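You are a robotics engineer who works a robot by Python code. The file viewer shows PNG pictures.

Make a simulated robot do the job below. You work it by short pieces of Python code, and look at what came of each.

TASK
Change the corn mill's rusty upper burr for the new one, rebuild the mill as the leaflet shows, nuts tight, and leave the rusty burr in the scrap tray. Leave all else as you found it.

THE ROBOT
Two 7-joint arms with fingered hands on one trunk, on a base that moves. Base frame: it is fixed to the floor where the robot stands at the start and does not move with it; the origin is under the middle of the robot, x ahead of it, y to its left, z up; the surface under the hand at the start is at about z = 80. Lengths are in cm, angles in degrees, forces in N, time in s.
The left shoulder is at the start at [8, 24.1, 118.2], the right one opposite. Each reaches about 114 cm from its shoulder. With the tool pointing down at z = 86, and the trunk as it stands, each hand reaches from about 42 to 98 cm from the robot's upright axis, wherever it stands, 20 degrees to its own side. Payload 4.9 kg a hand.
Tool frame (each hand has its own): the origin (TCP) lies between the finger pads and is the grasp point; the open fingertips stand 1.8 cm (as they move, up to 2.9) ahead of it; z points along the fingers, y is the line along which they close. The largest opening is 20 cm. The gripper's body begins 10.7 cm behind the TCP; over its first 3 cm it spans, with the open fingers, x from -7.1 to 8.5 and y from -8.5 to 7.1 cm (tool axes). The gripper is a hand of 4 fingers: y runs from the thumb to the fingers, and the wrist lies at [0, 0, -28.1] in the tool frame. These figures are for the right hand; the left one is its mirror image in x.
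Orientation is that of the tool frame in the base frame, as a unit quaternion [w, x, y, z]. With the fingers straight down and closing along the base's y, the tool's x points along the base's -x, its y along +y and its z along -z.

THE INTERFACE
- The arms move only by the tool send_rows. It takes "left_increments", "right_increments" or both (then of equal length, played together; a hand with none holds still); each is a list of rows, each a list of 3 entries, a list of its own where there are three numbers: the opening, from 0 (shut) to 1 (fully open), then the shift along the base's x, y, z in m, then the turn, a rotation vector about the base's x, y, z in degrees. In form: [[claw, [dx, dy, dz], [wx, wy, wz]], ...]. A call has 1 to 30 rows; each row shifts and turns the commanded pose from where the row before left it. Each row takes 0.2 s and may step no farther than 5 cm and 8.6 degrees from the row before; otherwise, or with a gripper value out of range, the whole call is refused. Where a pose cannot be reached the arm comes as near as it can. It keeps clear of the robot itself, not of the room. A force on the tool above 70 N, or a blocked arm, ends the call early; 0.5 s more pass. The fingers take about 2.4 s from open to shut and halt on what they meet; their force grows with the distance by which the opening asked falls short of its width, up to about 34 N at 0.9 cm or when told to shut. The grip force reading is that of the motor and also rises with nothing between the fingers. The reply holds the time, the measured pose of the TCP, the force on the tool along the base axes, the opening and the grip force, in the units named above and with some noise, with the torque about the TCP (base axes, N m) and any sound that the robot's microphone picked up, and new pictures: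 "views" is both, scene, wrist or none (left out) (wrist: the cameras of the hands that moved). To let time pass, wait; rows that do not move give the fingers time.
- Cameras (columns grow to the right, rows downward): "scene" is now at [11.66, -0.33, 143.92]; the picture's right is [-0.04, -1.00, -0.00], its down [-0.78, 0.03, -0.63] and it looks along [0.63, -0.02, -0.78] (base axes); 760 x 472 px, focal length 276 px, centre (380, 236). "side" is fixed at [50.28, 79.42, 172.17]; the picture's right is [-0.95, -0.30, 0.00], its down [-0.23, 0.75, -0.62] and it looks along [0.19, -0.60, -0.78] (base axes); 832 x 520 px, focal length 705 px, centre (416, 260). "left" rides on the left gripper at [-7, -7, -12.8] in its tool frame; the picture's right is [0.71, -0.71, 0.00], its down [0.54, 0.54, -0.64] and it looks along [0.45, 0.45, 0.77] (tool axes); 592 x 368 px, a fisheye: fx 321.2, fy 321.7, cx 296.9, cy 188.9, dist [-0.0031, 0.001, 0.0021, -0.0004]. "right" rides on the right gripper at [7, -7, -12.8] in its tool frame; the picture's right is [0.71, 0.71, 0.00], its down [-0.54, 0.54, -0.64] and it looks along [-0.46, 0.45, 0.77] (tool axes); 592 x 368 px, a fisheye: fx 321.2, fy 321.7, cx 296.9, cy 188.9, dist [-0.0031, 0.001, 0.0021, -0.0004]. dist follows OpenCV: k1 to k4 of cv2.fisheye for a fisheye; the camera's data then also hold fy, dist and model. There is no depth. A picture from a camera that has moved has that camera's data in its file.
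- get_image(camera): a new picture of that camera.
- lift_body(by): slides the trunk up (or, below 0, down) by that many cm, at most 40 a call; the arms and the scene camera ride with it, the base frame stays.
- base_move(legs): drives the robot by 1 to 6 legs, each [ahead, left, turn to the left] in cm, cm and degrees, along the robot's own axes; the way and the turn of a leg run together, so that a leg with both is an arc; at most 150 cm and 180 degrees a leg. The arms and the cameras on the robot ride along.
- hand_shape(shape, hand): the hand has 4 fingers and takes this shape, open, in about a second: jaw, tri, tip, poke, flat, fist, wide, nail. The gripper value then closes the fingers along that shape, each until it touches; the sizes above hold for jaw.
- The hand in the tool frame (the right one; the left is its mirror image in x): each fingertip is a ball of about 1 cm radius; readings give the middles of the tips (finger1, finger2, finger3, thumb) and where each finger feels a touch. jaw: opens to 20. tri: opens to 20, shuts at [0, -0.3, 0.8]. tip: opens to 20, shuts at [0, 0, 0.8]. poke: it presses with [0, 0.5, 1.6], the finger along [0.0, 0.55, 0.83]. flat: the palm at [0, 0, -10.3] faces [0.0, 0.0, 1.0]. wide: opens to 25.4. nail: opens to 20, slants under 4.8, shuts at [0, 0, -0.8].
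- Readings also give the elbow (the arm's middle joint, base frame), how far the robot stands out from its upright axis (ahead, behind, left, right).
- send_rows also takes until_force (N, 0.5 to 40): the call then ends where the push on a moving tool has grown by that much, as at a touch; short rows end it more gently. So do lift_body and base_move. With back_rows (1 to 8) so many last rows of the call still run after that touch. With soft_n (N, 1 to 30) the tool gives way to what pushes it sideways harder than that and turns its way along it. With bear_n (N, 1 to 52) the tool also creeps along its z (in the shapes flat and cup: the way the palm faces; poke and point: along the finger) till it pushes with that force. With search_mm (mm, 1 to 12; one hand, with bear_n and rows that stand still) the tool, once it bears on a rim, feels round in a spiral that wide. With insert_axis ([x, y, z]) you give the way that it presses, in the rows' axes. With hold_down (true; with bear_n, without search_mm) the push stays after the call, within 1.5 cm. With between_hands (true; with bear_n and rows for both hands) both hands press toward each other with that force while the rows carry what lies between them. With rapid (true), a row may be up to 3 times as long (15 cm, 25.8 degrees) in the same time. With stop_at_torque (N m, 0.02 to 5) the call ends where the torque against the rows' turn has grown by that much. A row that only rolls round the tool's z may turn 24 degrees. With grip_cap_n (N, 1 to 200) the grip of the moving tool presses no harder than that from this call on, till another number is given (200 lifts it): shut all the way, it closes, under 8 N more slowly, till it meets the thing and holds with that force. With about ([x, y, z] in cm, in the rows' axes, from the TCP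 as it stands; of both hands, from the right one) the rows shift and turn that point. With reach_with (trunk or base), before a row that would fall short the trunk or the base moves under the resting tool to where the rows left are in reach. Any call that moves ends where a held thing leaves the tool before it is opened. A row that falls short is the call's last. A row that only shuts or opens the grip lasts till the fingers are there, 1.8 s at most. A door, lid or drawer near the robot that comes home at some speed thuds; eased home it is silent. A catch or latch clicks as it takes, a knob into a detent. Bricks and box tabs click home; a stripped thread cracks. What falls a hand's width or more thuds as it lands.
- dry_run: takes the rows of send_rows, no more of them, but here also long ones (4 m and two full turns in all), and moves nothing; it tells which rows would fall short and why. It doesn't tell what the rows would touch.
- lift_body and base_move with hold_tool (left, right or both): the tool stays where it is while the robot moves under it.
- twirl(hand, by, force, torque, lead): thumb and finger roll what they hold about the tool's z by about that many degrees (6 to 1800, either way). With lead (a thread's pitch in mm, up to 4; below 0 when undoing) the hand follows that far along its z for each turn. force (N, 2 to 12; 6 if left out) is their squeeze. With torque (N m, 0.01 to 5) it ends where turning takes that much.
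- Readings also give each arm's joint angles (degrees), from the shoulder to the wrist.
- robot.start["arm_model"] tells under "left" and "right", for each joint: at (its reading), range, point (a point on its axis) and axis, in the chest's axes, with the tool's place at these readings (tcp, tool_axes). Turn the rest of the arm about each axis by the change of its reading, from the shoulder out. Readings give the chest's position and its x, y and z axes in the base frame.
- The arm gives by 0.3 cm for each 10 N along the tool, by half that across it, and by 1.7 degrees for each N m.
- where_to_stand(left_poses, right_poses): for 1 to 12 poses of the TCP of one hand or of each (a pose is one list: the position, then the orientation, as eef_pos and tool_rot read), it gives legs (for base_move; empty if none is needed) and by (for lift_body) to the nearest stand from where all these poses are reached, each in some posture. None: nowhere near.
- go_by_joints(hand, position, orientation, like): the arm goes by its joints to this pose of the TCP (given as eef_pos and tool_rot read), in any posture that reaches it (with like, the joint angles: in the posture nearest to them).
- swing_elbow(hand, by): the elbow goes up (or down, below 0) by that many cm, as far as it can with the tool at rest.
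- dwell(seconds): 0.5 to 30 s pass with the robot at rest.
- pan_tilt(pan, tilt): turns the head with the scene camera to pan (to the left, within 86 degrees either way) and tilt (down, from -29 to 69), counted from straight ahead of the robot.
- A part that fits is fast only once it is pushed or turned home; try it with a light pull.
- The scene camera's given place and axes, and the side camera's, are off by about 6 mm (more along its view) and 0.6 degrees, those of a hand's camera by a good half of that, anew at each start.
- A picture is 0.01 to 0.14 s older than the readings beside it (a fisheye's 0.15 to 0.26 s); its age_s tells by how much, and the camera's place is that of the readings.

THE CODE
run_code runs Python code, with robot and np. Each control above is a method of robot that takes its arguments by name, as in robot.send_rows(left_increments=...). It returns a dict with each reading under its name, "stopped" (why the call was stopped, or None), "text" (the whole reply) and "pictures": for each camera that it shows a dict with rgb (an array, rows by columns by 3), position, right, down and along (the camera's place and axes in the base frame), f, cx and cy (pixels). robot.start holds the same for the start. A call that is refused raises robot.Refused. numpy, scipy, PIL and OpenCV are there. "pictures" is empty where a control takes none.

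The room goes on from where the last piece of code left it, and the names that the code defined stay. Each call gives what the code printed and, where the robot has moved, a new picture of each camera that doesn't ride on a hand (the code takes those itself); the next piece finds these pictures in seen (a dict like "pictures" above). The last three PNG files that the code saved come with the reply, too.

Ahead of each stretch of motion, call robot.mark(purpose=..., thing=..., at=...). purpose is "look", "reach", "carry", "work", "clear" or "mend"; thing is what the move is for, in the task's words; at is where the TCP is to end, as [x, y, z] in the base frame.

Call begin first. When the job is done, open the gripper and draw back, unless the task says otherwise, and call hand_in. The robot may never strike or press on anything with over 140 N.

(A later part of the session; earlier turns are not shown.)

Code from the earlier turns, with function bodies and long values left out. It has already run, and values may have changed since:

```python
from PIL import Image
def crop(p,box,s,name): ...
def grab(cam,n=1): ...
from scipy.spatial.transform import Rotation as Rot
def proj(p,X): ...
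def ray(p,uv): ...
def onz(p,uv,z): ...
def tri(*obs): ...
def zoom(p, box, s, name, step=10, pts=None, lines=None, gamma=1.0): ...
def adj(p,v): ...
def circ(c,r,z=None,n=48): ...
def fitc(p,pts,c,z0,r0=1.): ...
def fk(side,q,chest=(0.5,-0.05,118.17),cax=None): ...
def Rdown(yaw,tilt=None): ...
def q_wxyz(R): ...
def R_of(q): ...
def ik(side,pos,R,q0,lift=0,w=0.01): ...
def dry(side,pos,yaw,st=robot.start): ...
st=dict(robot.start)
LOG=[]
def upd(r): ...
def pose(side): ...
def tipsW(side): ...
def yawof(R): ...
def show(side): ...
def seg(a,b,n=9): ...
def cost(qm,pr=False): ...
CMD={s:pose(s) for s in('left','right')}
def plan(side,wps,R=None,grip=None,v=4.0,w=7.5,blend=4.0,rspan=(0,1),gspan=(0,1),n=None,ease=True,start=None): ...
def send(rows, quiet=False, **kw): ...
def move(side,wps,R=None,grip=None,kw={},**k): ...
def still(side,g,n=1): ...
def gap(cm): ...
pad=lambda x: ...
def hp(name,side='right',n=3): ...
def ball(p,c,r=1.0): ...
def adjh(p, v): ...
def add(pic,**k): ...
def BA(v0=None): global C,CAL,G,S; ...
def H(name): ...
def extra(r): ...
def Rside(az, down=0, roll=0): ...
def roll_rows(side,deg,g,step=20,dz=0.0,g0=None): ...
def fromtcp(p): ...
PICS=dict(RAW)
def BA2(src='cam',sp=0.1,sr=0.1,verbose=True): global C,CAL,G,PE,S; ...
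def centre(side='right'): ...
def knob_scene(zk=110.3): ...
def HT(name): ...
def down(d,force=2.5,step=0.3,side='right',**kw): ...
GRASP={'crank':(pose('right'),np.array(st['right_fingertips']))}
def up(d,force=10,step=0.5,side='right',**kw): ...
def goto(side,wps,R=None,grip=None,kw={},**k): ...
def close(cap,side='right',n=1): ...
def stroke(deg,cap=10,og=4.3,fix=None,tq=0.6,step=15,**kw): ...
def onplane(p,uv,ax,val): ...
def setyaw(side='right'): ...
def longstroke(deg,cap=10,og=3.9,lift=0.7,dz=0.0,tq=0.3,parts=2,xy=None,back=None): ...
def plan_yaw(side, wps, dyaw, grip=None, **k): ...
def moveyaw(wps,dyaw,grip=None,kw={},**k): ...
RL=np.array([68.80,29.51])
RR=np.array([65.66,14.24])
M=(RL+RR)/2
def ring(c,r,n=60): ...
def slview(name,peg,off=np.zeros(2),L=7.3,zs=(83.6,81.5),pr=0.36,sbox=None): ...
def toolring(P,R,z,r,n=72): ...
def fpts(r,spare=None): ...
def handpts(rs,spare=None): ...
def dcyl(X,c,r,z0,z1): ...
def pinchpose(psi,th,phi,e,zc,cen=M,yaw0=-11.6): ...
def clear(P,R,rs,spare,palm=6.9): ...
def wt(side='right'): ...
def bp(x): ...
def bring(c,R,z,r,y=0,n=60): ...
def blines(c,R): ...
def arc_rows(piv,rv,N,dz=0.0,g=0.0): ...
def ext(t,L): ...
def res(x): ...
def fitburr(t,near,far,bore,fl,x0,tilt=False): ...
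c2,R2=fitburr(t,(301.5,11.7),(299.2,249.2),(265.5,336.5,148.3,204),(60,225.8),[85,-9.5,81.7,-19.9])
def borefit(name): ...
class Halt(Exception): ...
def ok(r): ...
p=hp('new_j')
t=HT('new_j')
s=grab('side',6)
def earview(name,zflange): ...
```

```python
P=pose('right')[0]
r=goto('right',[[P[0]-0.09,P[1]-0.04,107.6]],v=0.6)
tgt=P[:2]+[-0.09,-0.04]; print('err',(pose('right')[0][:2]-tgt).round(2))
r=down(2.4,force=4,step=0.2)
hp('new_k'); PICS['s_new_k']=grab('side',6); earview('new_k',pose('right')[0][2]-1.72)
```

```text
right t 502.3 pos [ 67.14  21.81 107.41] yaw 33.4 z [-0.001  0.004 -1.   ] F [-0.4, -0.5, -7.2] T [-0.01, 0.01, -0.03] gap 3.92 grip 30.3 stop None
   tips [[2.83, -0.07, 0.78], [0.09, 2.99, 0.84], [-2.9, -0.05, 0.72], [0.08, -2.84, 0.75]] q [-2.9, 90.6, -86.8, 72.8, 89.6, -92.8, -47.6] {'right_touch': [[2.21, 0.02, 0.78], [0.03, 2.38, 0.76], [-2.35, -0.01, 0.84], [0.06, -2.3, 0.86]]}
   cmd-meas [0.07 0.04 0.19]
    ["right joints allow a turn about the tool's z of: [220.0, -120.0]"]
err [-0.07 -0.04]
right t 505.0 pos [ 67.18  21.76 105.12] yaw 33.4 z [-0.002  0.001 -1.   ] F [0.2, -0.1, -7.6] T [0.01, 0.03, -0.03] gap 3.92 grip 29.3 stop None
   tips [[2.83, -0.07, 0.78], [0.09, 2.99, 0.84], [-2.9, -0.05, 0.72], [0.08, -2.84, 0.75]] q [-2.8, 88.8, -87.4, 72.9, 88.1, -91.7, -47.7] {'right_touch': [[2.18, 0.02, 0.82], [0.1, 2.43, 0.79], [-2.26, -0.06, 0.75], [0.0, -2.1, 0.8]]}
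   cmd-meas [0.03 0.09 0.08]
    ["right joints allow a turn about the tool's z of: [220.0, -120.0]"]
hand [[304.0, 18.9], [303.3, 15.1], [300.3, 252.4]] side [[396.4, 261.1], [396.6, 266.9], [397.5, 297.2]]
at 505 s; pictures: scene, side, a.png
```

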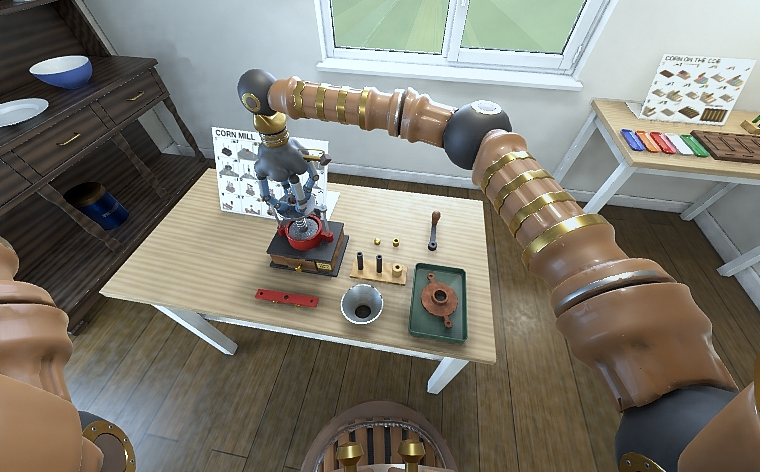

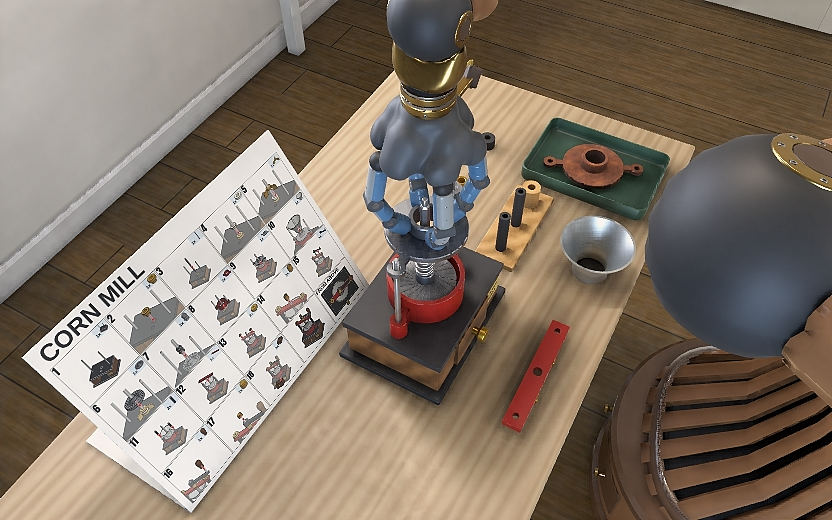

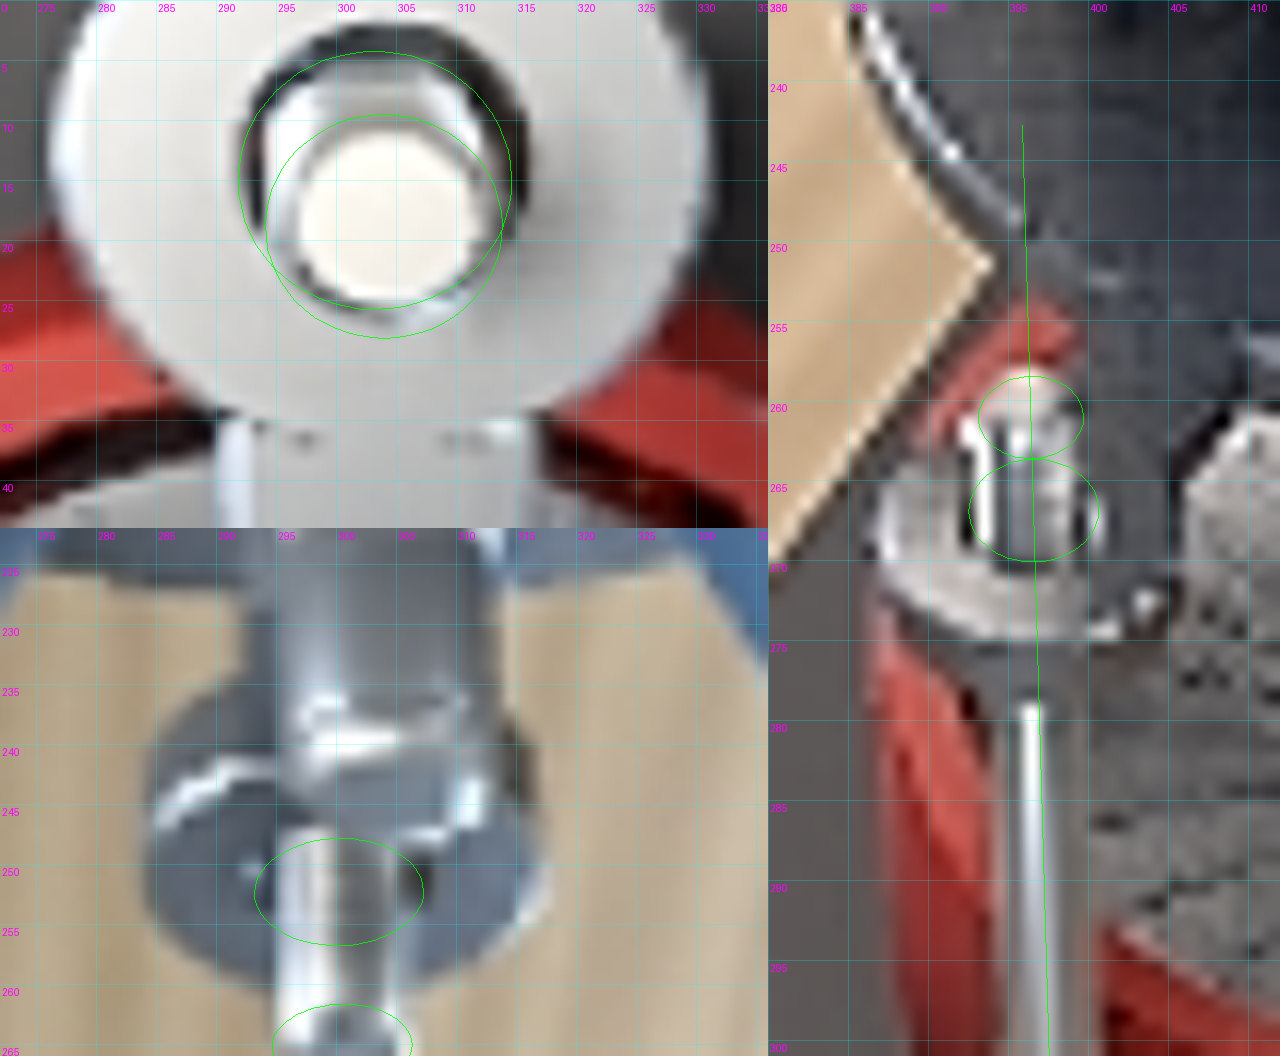

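```python
P=CMD['right'][0]
r=move('right',[[P[0],P[1],99.6]],v=1.0,kw=dict(until_force=3.5))
if not r['stopped']: r=down(4.6,force=2.5,step=0.2)
wt()
p=hp('new_l'); Image.fromarray(p['rgb']).resize((1184,736),Image.BICUBIC).save('a.png')
s=grab('side',6); PICS['s_new_l']=s; zoom(adj(s,CAL[:6]),(370,170,490,345),6,'b.png',step=0,gamma=0.8)
```

```text
right t 508.0 pos [67.18 21.85 99.51] yaw 33.4 z [-0.001  0.004 -1.   ] F [0.9, 0.2, -6.3] T [-0.02, -0.01, 0.03] gap 3.94 grip 29.8 stop None
   tips [[2.77, -0.03, 0.73], [0.09, 2.99, 0.84], [-2.9, -0.05, 0.72], [0.08, -2.84, 0.75]] q [-3.0, 84.6, -89.5, 72.3, 84.6, -88.4, -48.0] {'right_touch': [[2.2, 0.1, 0.81], [-0.01, 2.42, 0.83], [-2.32, 0.12, 0.8], [0.0, -2.23, 0.71]]}
   cmd-meas [0.03 0.   0.09]
    ["right joints allow a turn about the tool's z of: [220.0, -120.0]"]
right t 510.6 pos [67.27 21.81 97.87] yaw 33.4 z [-0.002  0.008 -1.   ] F [-0.4, 0.8, -5.0] T [0.05, -0.02, -0.04] gap 3.95 grip 30.4 stop stopped in row 10 (right hand): the force on the tool changed by as much as was asked; the commanded pose now lies on the row's line, as far along as the tool got
   tips [[2.77, -0.03, 0.73], [0.09, 2.99, 0.84], [-2.96, -0.05, 0.71], [0.08, -2.84, 0.75]] q [-3.2, 83.6, -90.5, 71.8, 84.1, -87.0, -48.3] {'right_touch': [[2.14, -0.01, 0.78], [-0.05, 2.32, 0.84], [-2.34, 0.01, 0.82], [-0.02, -2.21, 0.82]]}
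   cmd-meas [0. 0. 0.]
    ["right joints allow a turn about the tool's z of: [220.0, -120.0]", "stopped in row 10 (right hand): the force on the tool changed by as much as was asked; the commanded pose now lies on the row's line, as far along as the tool got"]
tips [[64.97, 20.27, 97.13], [65.55, 24.26, 97.05], [69.77, 23.4, 97.17], [68.76, 19.4, 97.1]]
touch [[65.49, 20.63, 97.09], [66.03, 23.78, 97.05], [69.22, 23.11, 97.06], [68.5, 19.98, 97.03]]
at 511 s; pictures: scene, side, a.png, b.png
```

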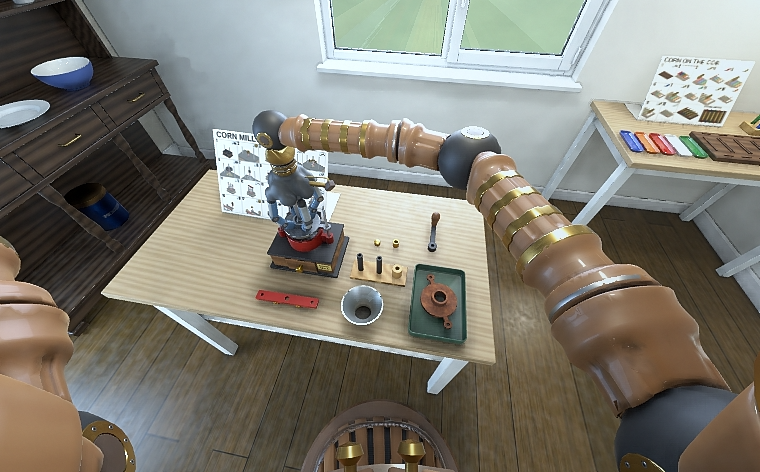

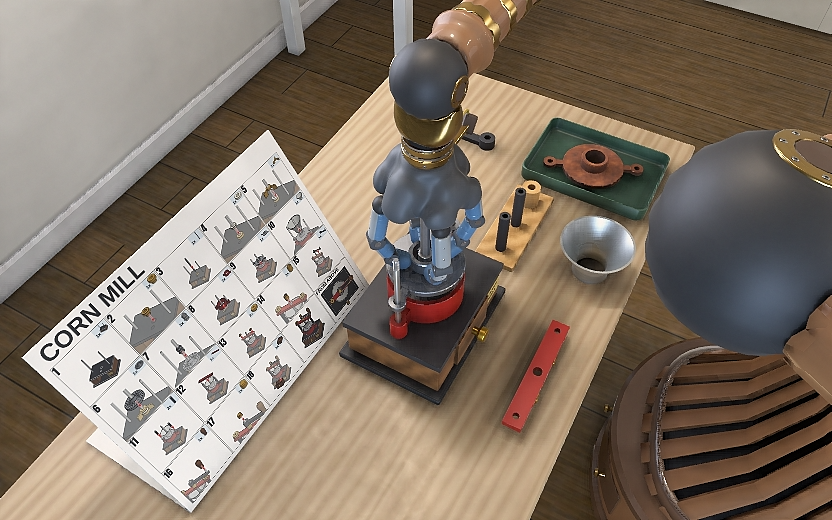

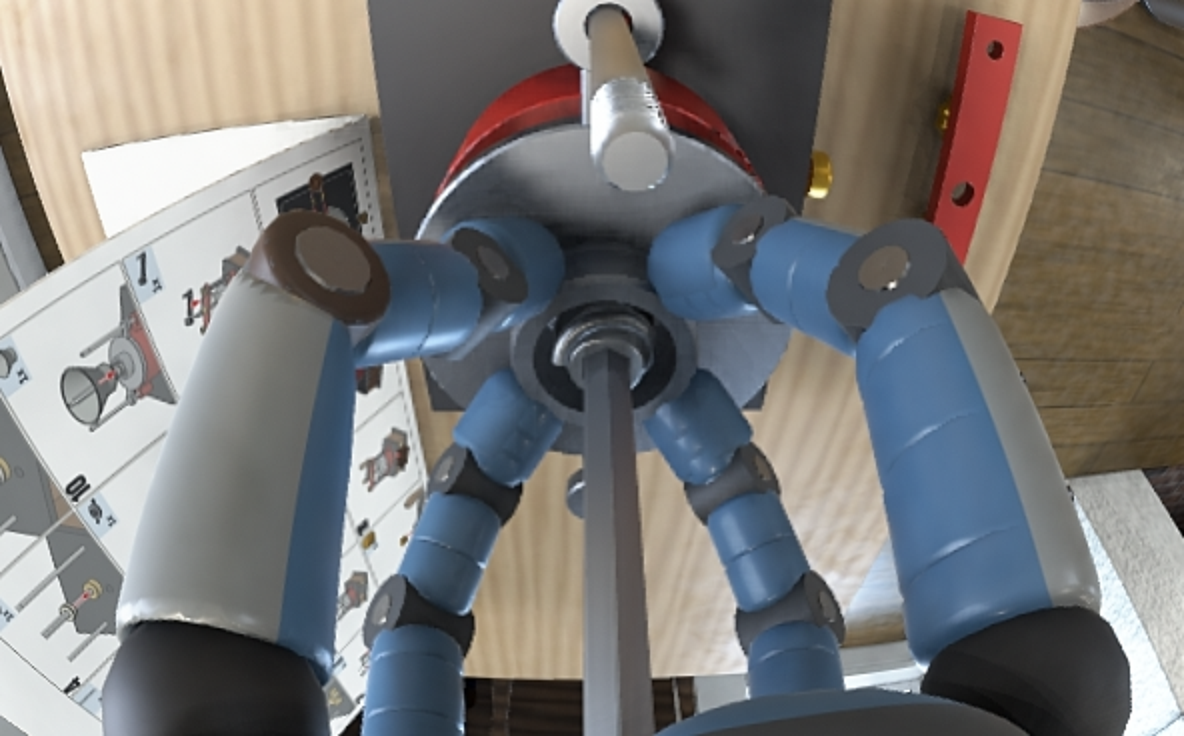

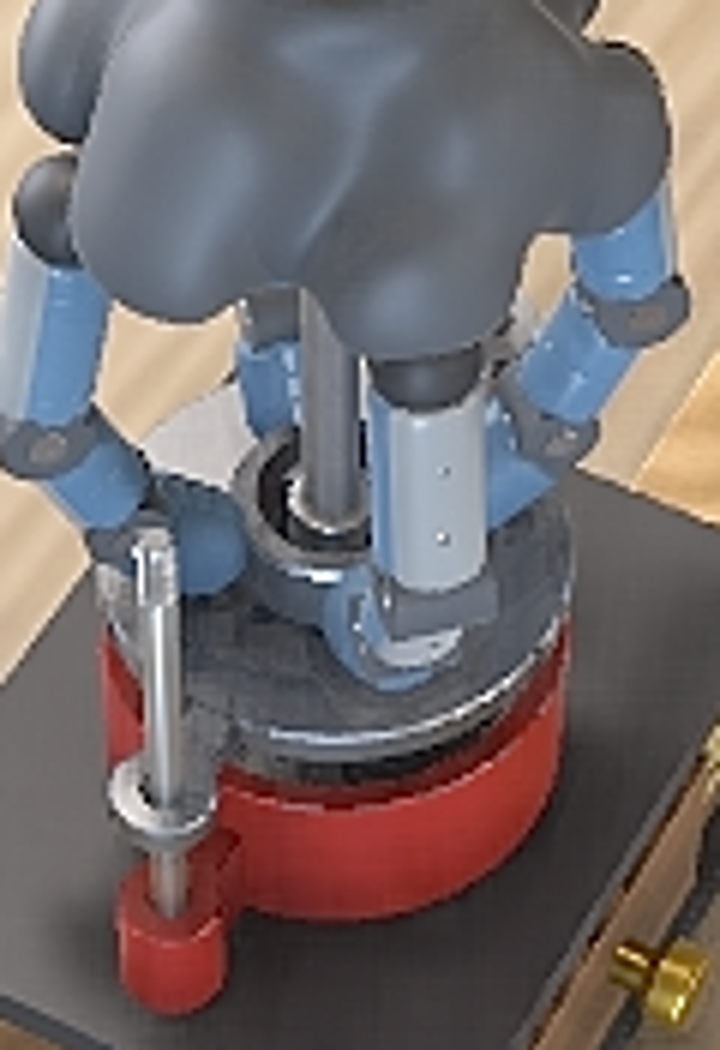

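```python
setyaw()
robot.mark(purpose='clear',thing='new upper burr',at=[M[0],M[1],113])
r=send({'right':still('right',gap(5.4),3)})
p=hp('new_m'); t=HT('new_m'); NRs=Rot.from_euler('z',-11.6,degrees=True)
zoom(t,(190,0,410,270),4.2,'a.png',step=10,lines=blines(np.array([M[0],M[1],93.65]),NRs))
s=grab('side',8); PICS['s_new_m']=s
A=zoom(adj(s,CAL[:6]),(375,230,480,345),6,None,step=0,gamma=0.8); B=zoom(adj(PICS['s_burr'],CAL[:6]),(375,230,480,345),6,None,step=0,gamma=0.8)
im=Image.new('RGB',(1260,690)); im.paste(A,(0,0)); im.paste(B,(630,0)); im.save('b.png')
```

```text
right t 512.3 pos [67.24 21.78 97.9 ] yaw 33.2 z [-0.003 -0.005 -1.   ] F [-0.4, -0.3, 1.8] T [0.02, 0.02, 0.0] gap 5.37 grip 0.1 stop None
   tips [[3.6, 0.01, 0.75], [-0.04, 3.72, 0.79], [-3.68, 0.04, 0.82], [-0.01, -3.55, 0.81]] q [-3.5, 83.7, -90.6, 71.4, 84.1, -87.4, -48.4] {}
   cmd-meas [ 0.03  0.03 -0.03]
    ["right joints allow a turn about the tool's z of: [220.0, -120.0]"]
at 512 s; pictures: scene, side, a.png, b.png
```

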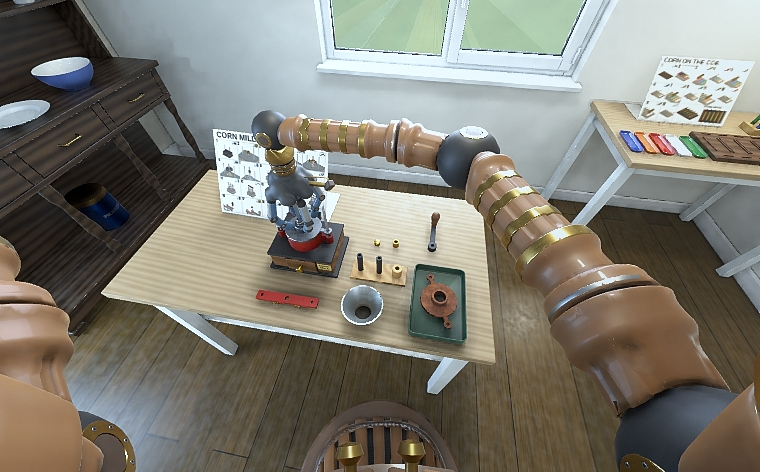

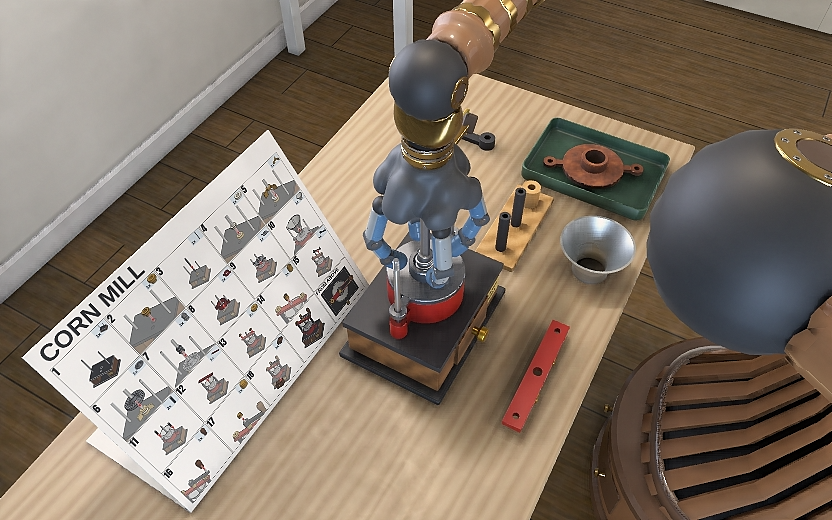

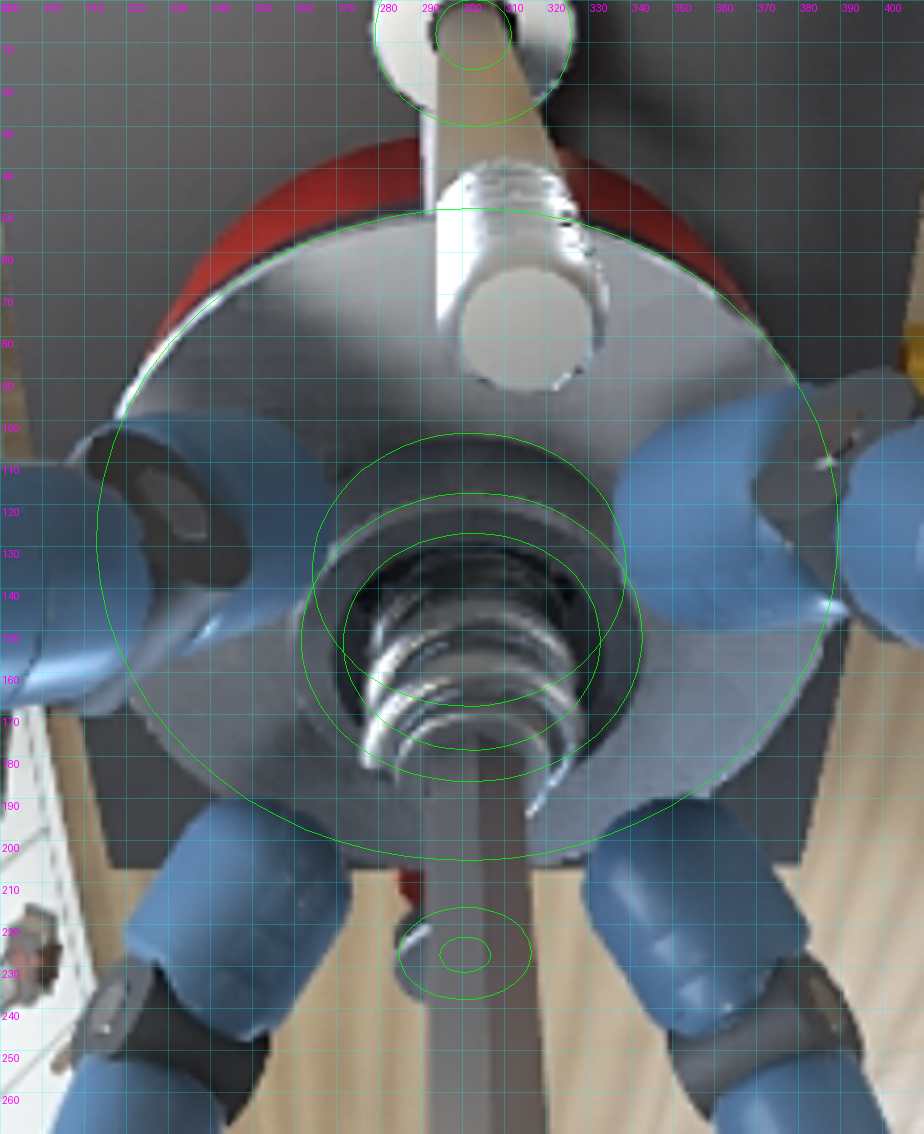

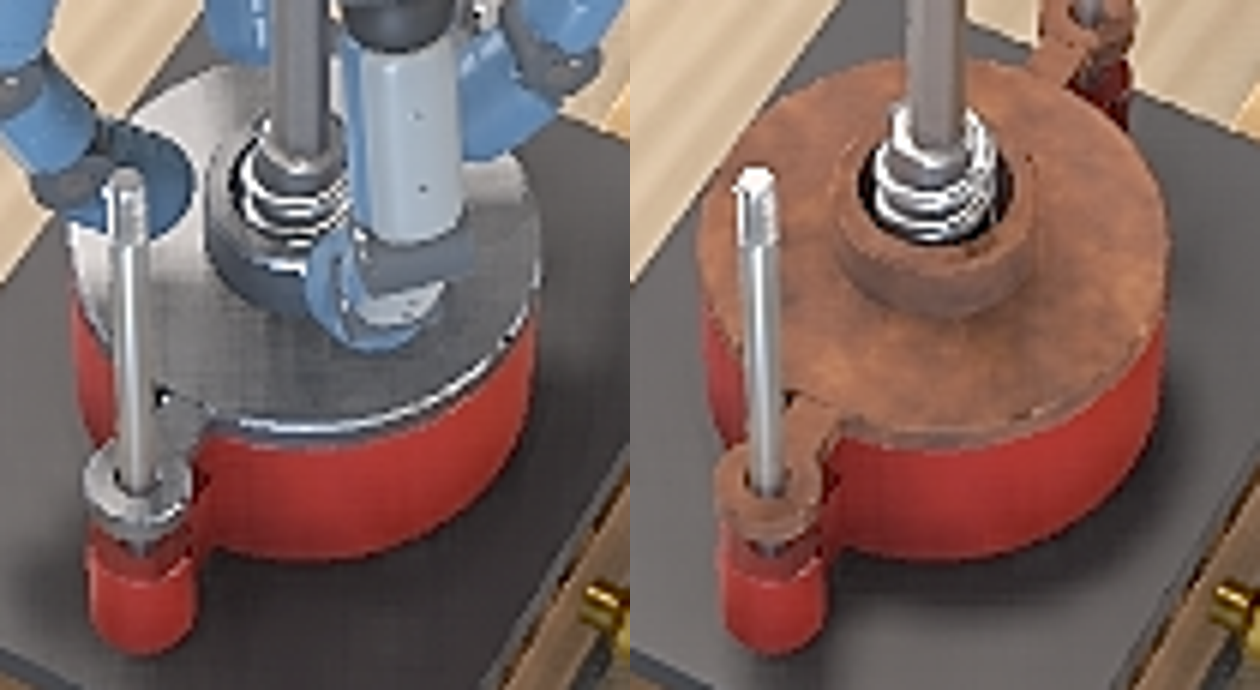

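```python
try:
    P=pose('right')[0]
    r=ok(goto('right',[[P[0]+0.2,P[1]+0.2,111.8]],Rdown(33.4),v=3.5,kw=dict(quiet=True)))
    hp('new_seated')
    robot.mark(purpose='reach',thing='hopper',at=[44.6,4.05,86.3])
    r=ok(move('right',[[64,19,114],[48,6.5,104],[44.6,4.05,96],[44.6,4.05,90]],Rdown(-56.8),gap(13.6),blend=[3,6,3],rspan=(0.05,0.8),gspan=(0.15,0.8)))
except Halt as e: print('HALT',e)
hp('hop2_a'); t=HT('hop2_a'); zoom(t,(180,20,420,240),4,'a.png',step=10,lines=[ring([44.6,4.05,86.9],5.7),ring([44.6,4.05,80.15],2.45)])
t=HT('new_seated'); zoom(t,(200,0,410,200),5,'b.png',step=10,lines=blines(np.array([M[0],M[1],93.65]),NRs)+[ring([M[0],M[1],108.9],0.35)])
```

```text
right t 518.9 pos [44.6   4.03 89.93] yaw -56.8 z [-0.004  0.    -1.   ] F [0.6, -0.3, 0.2] T [0.05, 0.01, -0.02] gap 13.55 grip 0.2 stop None
   tips [[7.73, -0.03, 0.76], [0.03, 7.75, 0.96], [-7.73, -0.01, 0.87], [-0.13, -7.87, 0.79]] q [22.7, 76.6, -103.5, 123.2, 71.4, -86.3, 69.5] {}
   cmd-meas [0.   0.02 0.07]
    ["right joints allow a turn about the tool's z of: [110.0, -250.0]"]
at 519 s; pictures: scene, side, a.png, b.png
```

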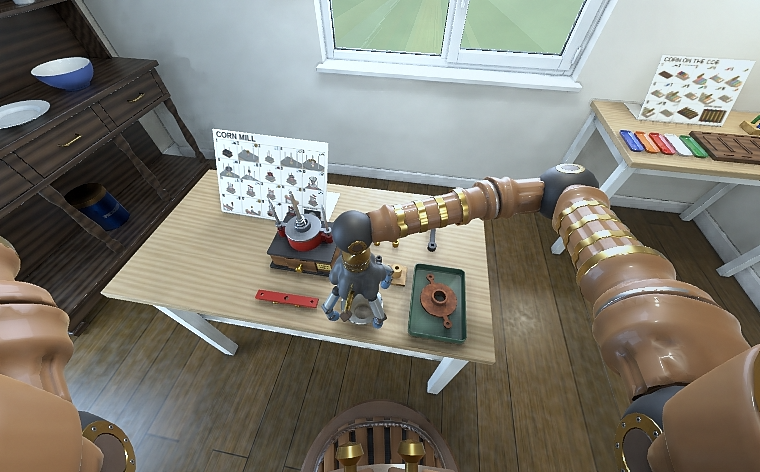

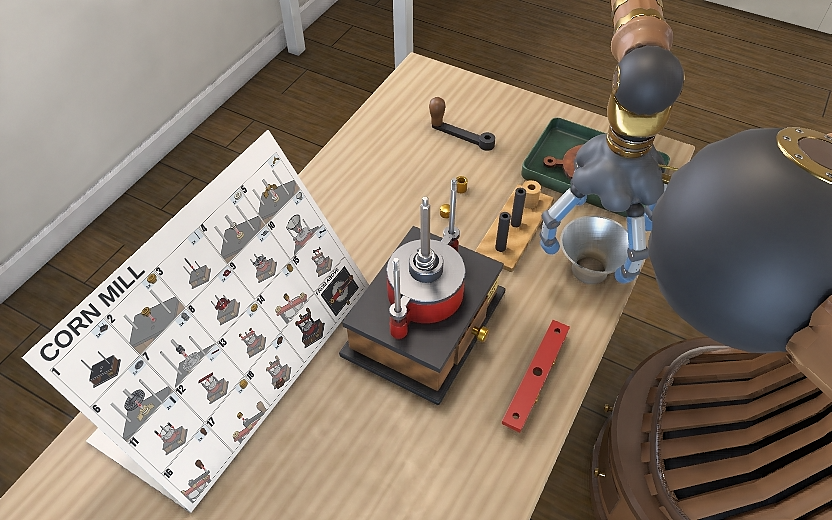

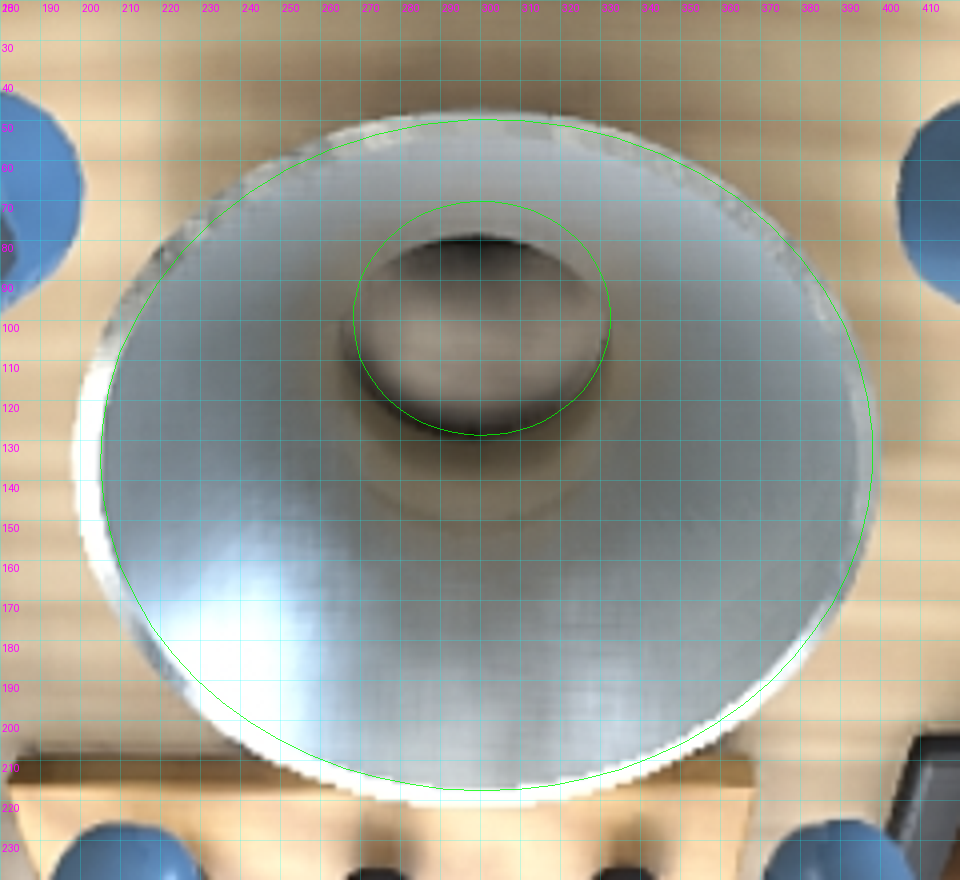

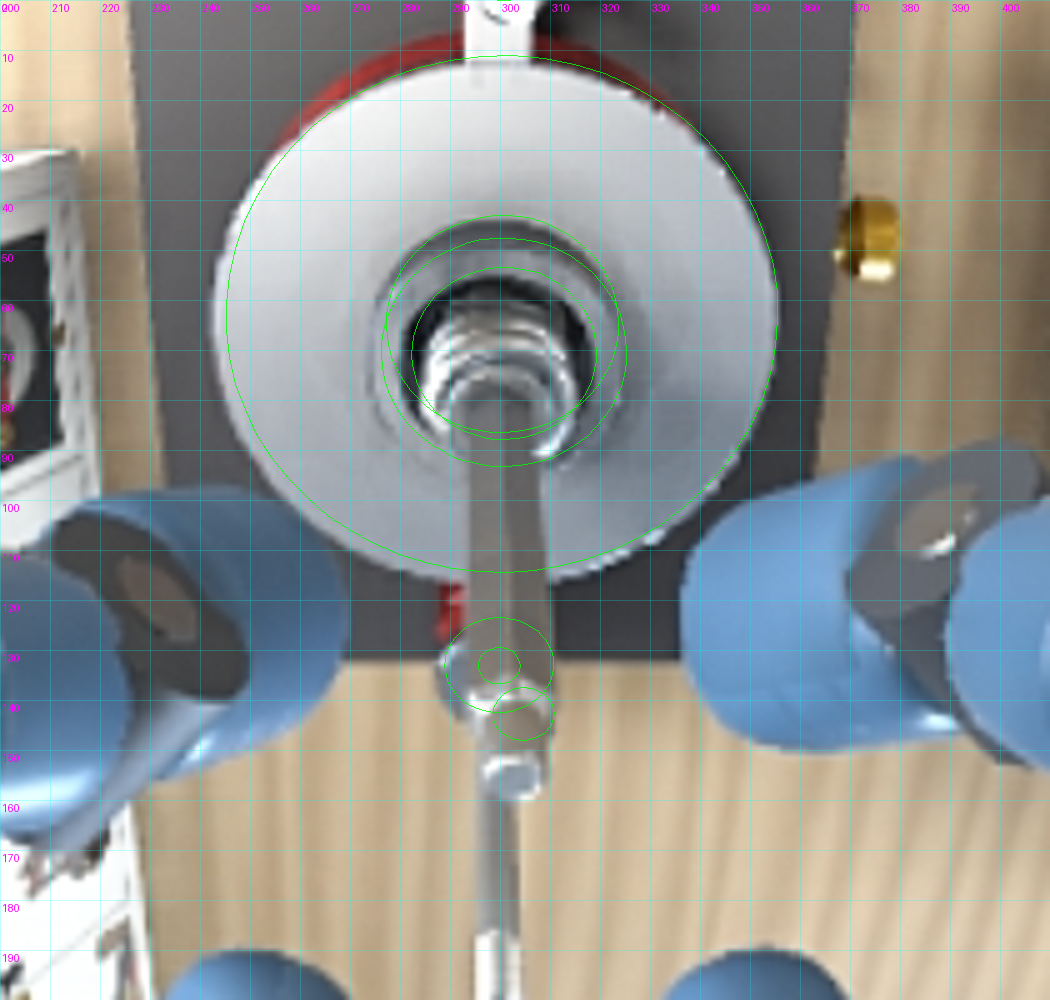

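```python
try:
    r=ok(goto('right',[[44.57,3.92,86.3]],v=1.3,kw=dict(until_force=3)))
    r=ok(send({'right':still('right',gap(8.8),4)},grip_cap_n=5)); centre()
    robot.mark(purpose='carry',thing='hopper',at=[M[0],M[1],99.8])
    r=ok(move('right',[[44.57,3.92,89]],v=1.0)); centre()
    r=upd(robot.dwell(seconds=0.6)); show('right')
except Halt as e: print('HALT',e)
hp('hop2_b'); t=HT('hop2_b'); Image.fromarray(t['rgb']).resize((1184,736),Image.BICUBIC).save('a.png')
s=grab('side',4); zoom(adj(s,CAL[:6]),(530,170,660,300),7,'b.png',step=0,gamma=0.8)
```

```text
right t 520.9 pos [44.52  4.   86.25] yaw -56.8 z [-0.004  0.    -1.   ] F [-0.3, 0.2, -0.6] T [-0.01, -0.01, -0.01] gap 13.55 grip 0.0 stop None
   tips [[7.73, -0.03, 0.76], [0.03, 7.75, 0.96], [-7.73, -0.01, 0.87], [-0.13, -7.87, 0.79]] q [22.9, 74.3, -107.1, 121.1, 67.7, -84.0, 68.6] {}
   cmd-meas [ 0.05 -0.08  0.05]
    ["right joints allow a turn about the tool's z of: [120.0, -250.0]"]
right t 522.5 pos [44.52  3.99 86.25] yaw -56.8 z [-0.004  0.    -1.   ] F [0.0, 0.7, -0.3] T [0.0, 0.02, -0.02] gap 9.66 grip 5.2 stop None
   tips [[5.73, -0.03, 0.77], [0.05, 5.85, 0.81], [-5.66, -0.01, 0.82], [-0.05, -5.72, 0.72]] q [22.9, 74.3, -107.1, 121.2, 67.6, -84.0, 68.6] {'right_touch': [[4.97, 0.02, 0.36], [0.05, 5.21, 0.37], [-5.01, 0.03, 0.32], [0.0, -5.43, -0.66]]}
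   cmd-meas [ 0.05 -0.07  0.05]
    ["right joints allow a turn about the tool's z of: [120.0, -250.0]"]
   centre tool [0.03 0.07] r 5.74 world [44.55  4.06 85.47]
right t 523.7 pos [44.57  4.   88.9 ] yaw -56.8 z [-0.004  0.    -1.   ] F [-1.0, 0.2, -1.4] T [0.05, 0.01, -0.02] gap 9.64 grip 5.6 stop None
   tips [[5.73, -0.03, 0.77], [0.05, 5.85, 0.81], [-5.7, -0.09, 0.7], [0.01, -5.6, 0.75]] q [23.1, 75.6, -104.5, 122.8, 70.0, -85.8, 69.1] {'right_touch': [[5.01, 0.02, 0.32], [-0.05, 5.19, 0.47], [-4.99, 0.06, 0.3], [0.01, -5.42, -0.81]]}
   cmd-meas [ 0.   -0.08  0.1 ]
    ["right joints allow a turn about the tool's z of: [120.0, -250.0]"]
   centre tool [0.01 0.13] r 5.72 world [44.66  4.08 88.14]
right t 524.3 pos [44.58  4.   88.92] yaw -56.8 z [-0.004  0.    -1.   ] F [-0.2, 0.5, -0.4] T [-0.03, 0.01, 0.01] gap 9.63 grip 5.2 stop None
   tips [[5.57, 0.02, 0.77], [0.0, 5.81, 0.84], [-5.7, -0.09, 0.7], [0.01, -5.6, 0.75]] q [23.0, 75.6, -104.5, 122.8, 70.0, -85.9, 69.1] {'right_touch': [[4.88, 0.04, 0.4], [-0.03, 5.13, 0.43], [-4.96, 0.04, 0.34], [0.02, -5.45, -0.88]]}
at 524 s; pictures: scene, side, a.png, b.png
```

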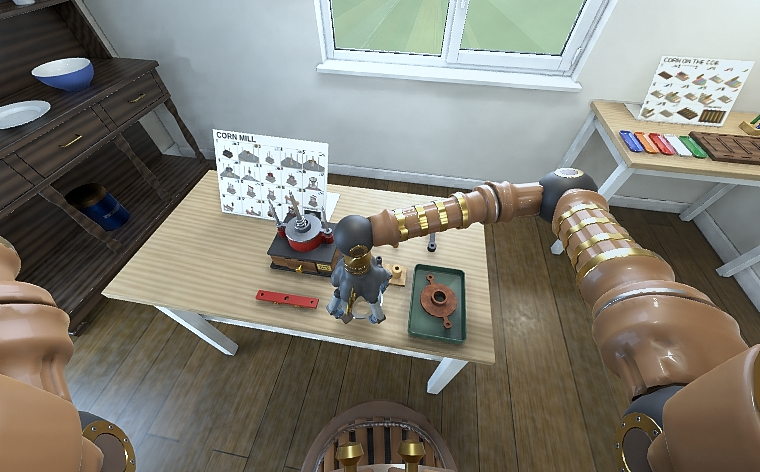

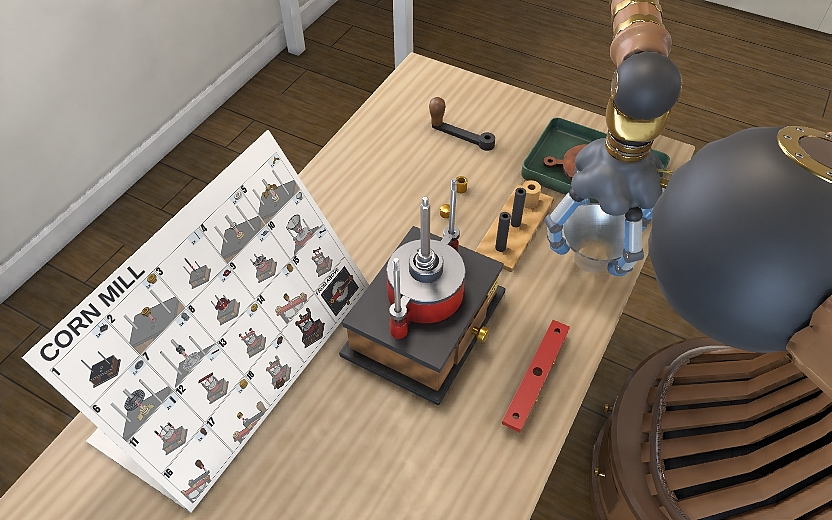

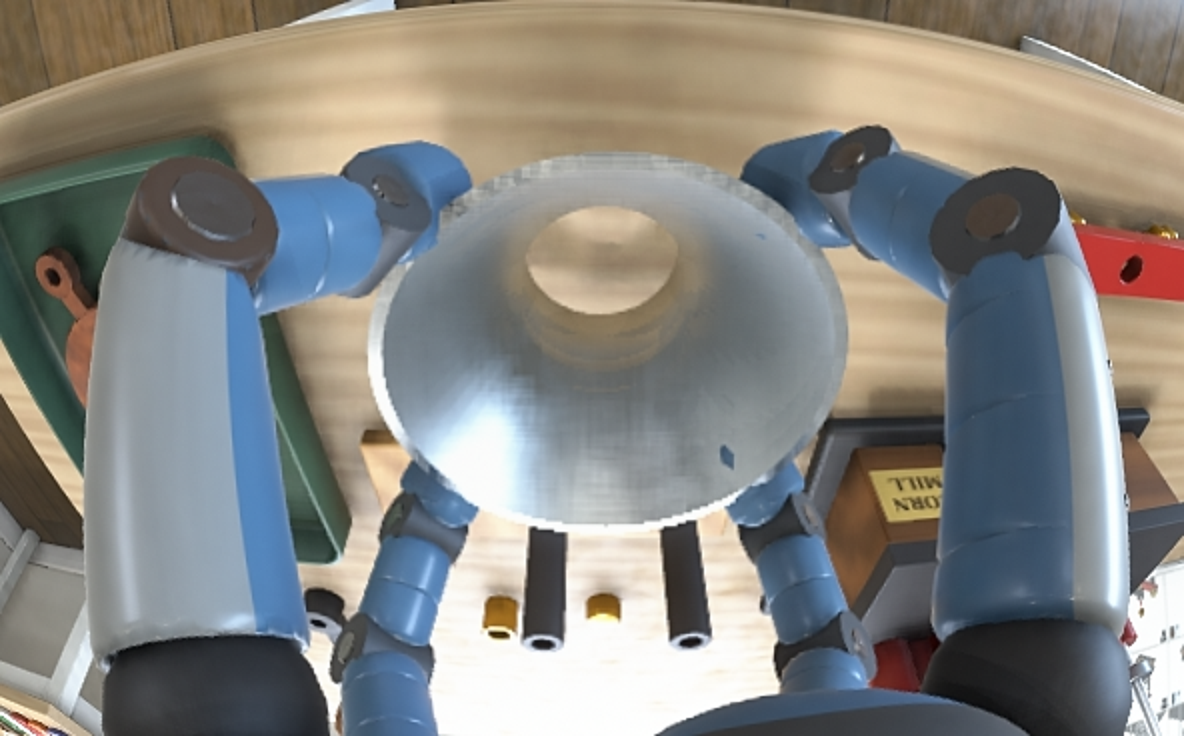

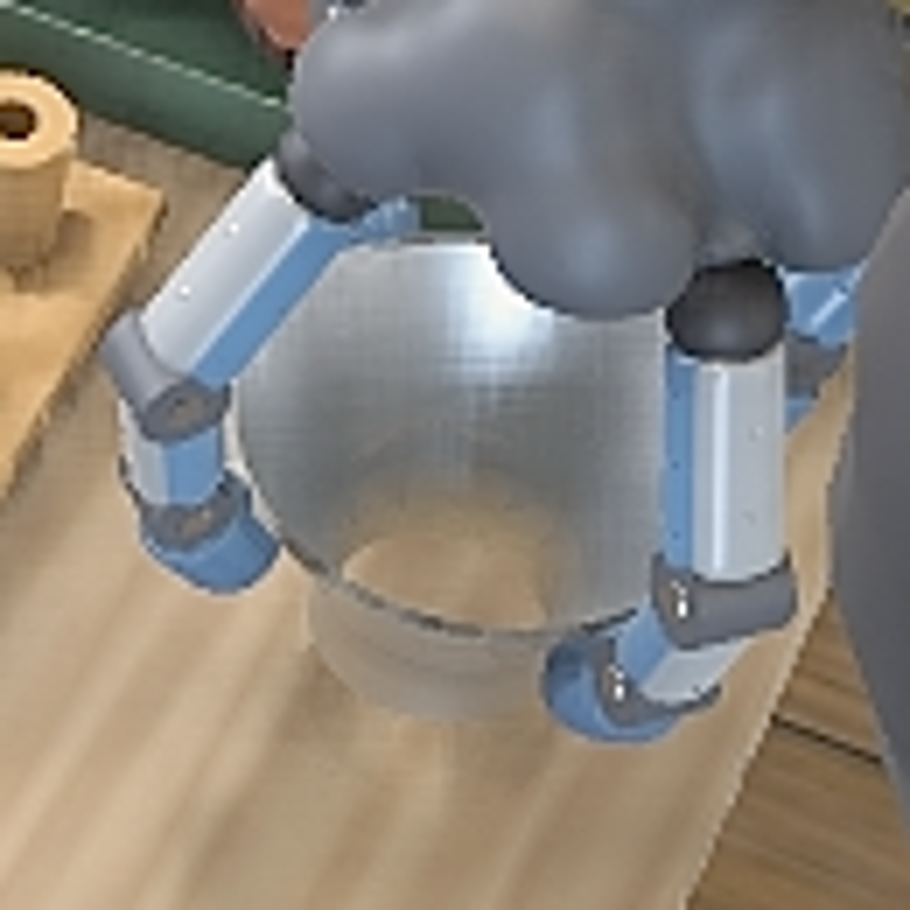

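```python
try:
    tg=np.array([M[0]-0.05,M[1]-0.05])
    r=ok(move('right',[[45,4.5,104],[58,14.5,118.5],[tg[0],tg[1],118],[tg[0],tg[1],108],[tg[0],tg[1],102.5]],blend=[7,6,2.5,1],v=3.2)); centre()
except Halt as e: print('HALT',e)
hp('hop2_c'); t=HT('hop2_c'); z=pose('right')[0][2]; cc=centre()
zoom(t,(240,70,365,190),8,'a.png',step=10,lines=[ring([M[0],M[1],95.55],2.33),ring([M[0],M[1],95.55],1.75),ring([cc[0],cc[1],z-6.1],2.45)])
s=grab('side',6); zoom(adj(s,CAL[:6]),(375,200,480,320),8,'b.png',step=0,gamma=0.8,lines=[ring([M[0],M[1],93.65],2.7),ring([cc[0],cc[1],z-6.1],2.75)])
```

```text
right t 529.4 pos [ 67.15  21.95 102.39] yaw -56.8 z [-0.004  0.    -1.   ] F [-0.4, 1.0, -0.3] T [-0.02, 0.0, 0.0] gap 9.34 grip 4.9 stop None
   tips [[5.32, 0.0, 0.71], [0.08, 5.58, 0.8], [-5.58, -0.13, 0.8], [0.03, -5.5, 0.7]] q [-3.3, 85.7, -87.8, 72.1, 85.3, -90.6, 42.1] {'right_touch': [[4.63, 0.06, 0.31], [-0.01, 4.9, 0.32], [-4.8, 0.02, 0.34], [0.02, -5.53, -1.51]]}
   cmd-meas [ 0.03 -0.12  0.11]
    ["right joints allow a turn about the tool's z of: [130.0, -210.0]"]
   centre tool [-0.13  0.04] r 5.5 world [ 67.25  21.86 101.64]
   centre tool [-0.13  0.04] r 5.5 world [ 67.25  21.86 101.64]
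at 529 s; pictures: scene, side, a.png, b.png
```

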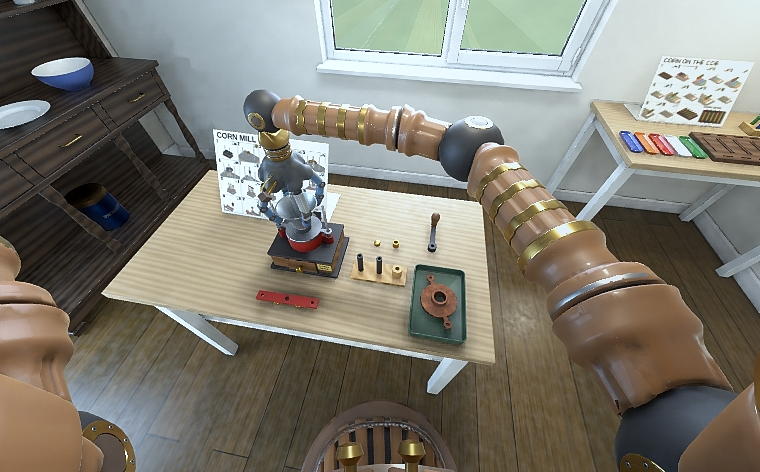

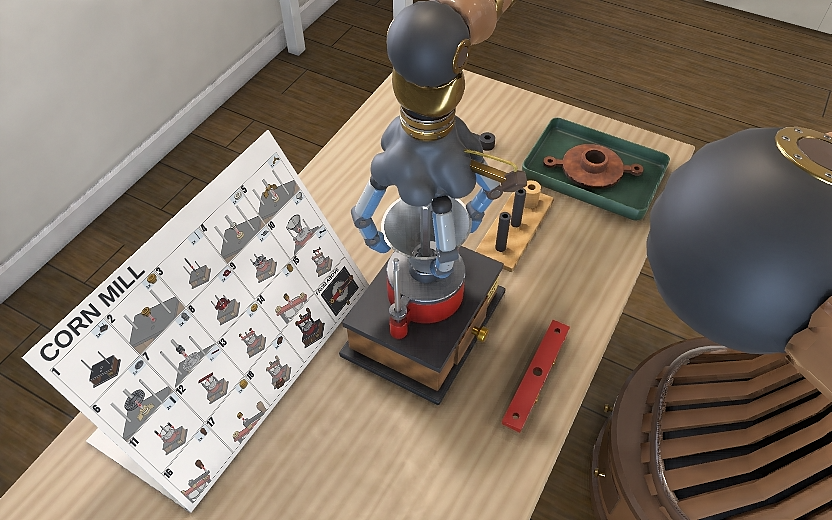

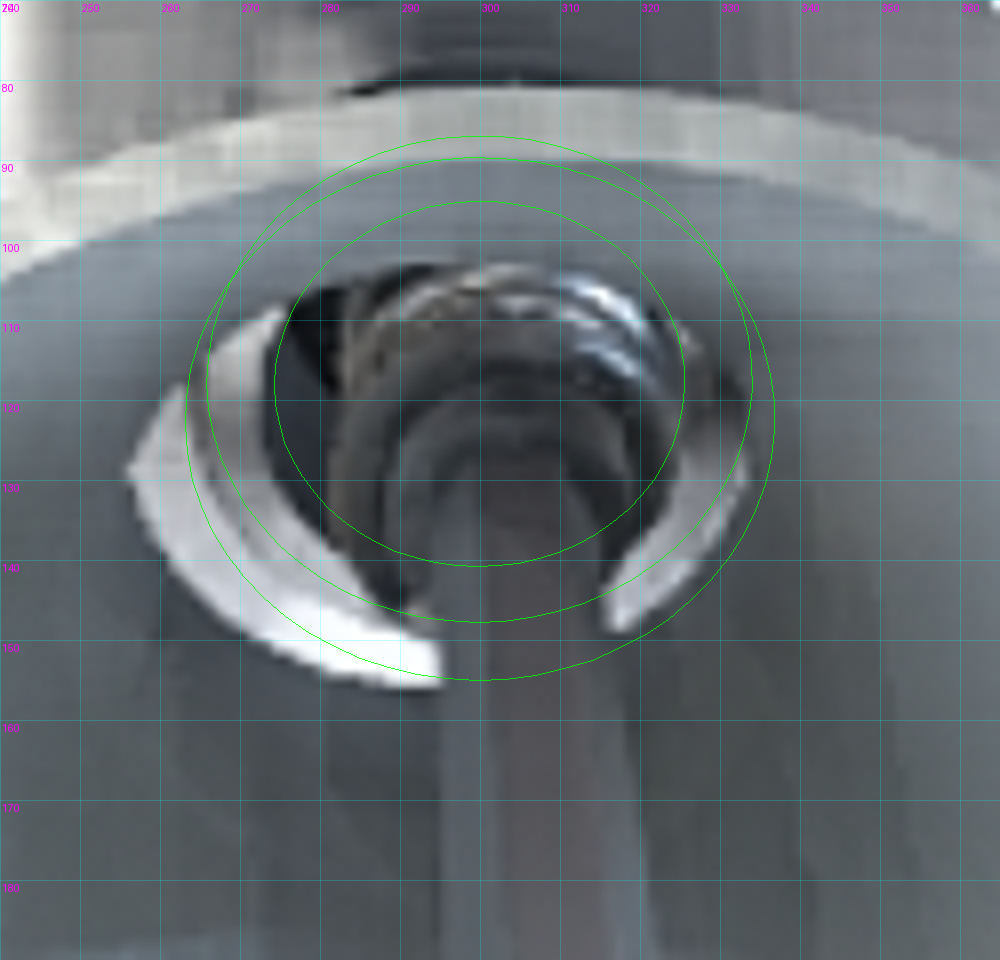

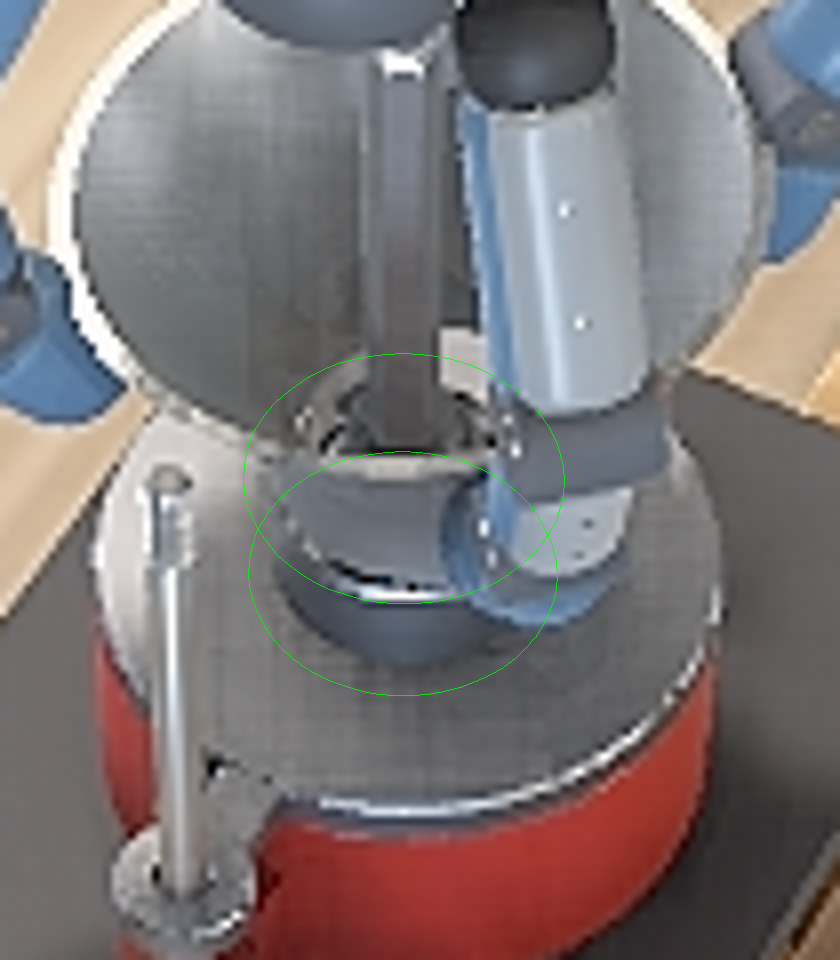

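```python
zoom(t,(170,65,445,285),4.4,'a.png',step=10,gamma=0.8)
t0=HT('hop2_b'); zoom(t0,(170,65,445,285),4.4,'b.png',step=10,gamma=0.8)
```

```text
at 529 s; pictures: a.png, b.png
```

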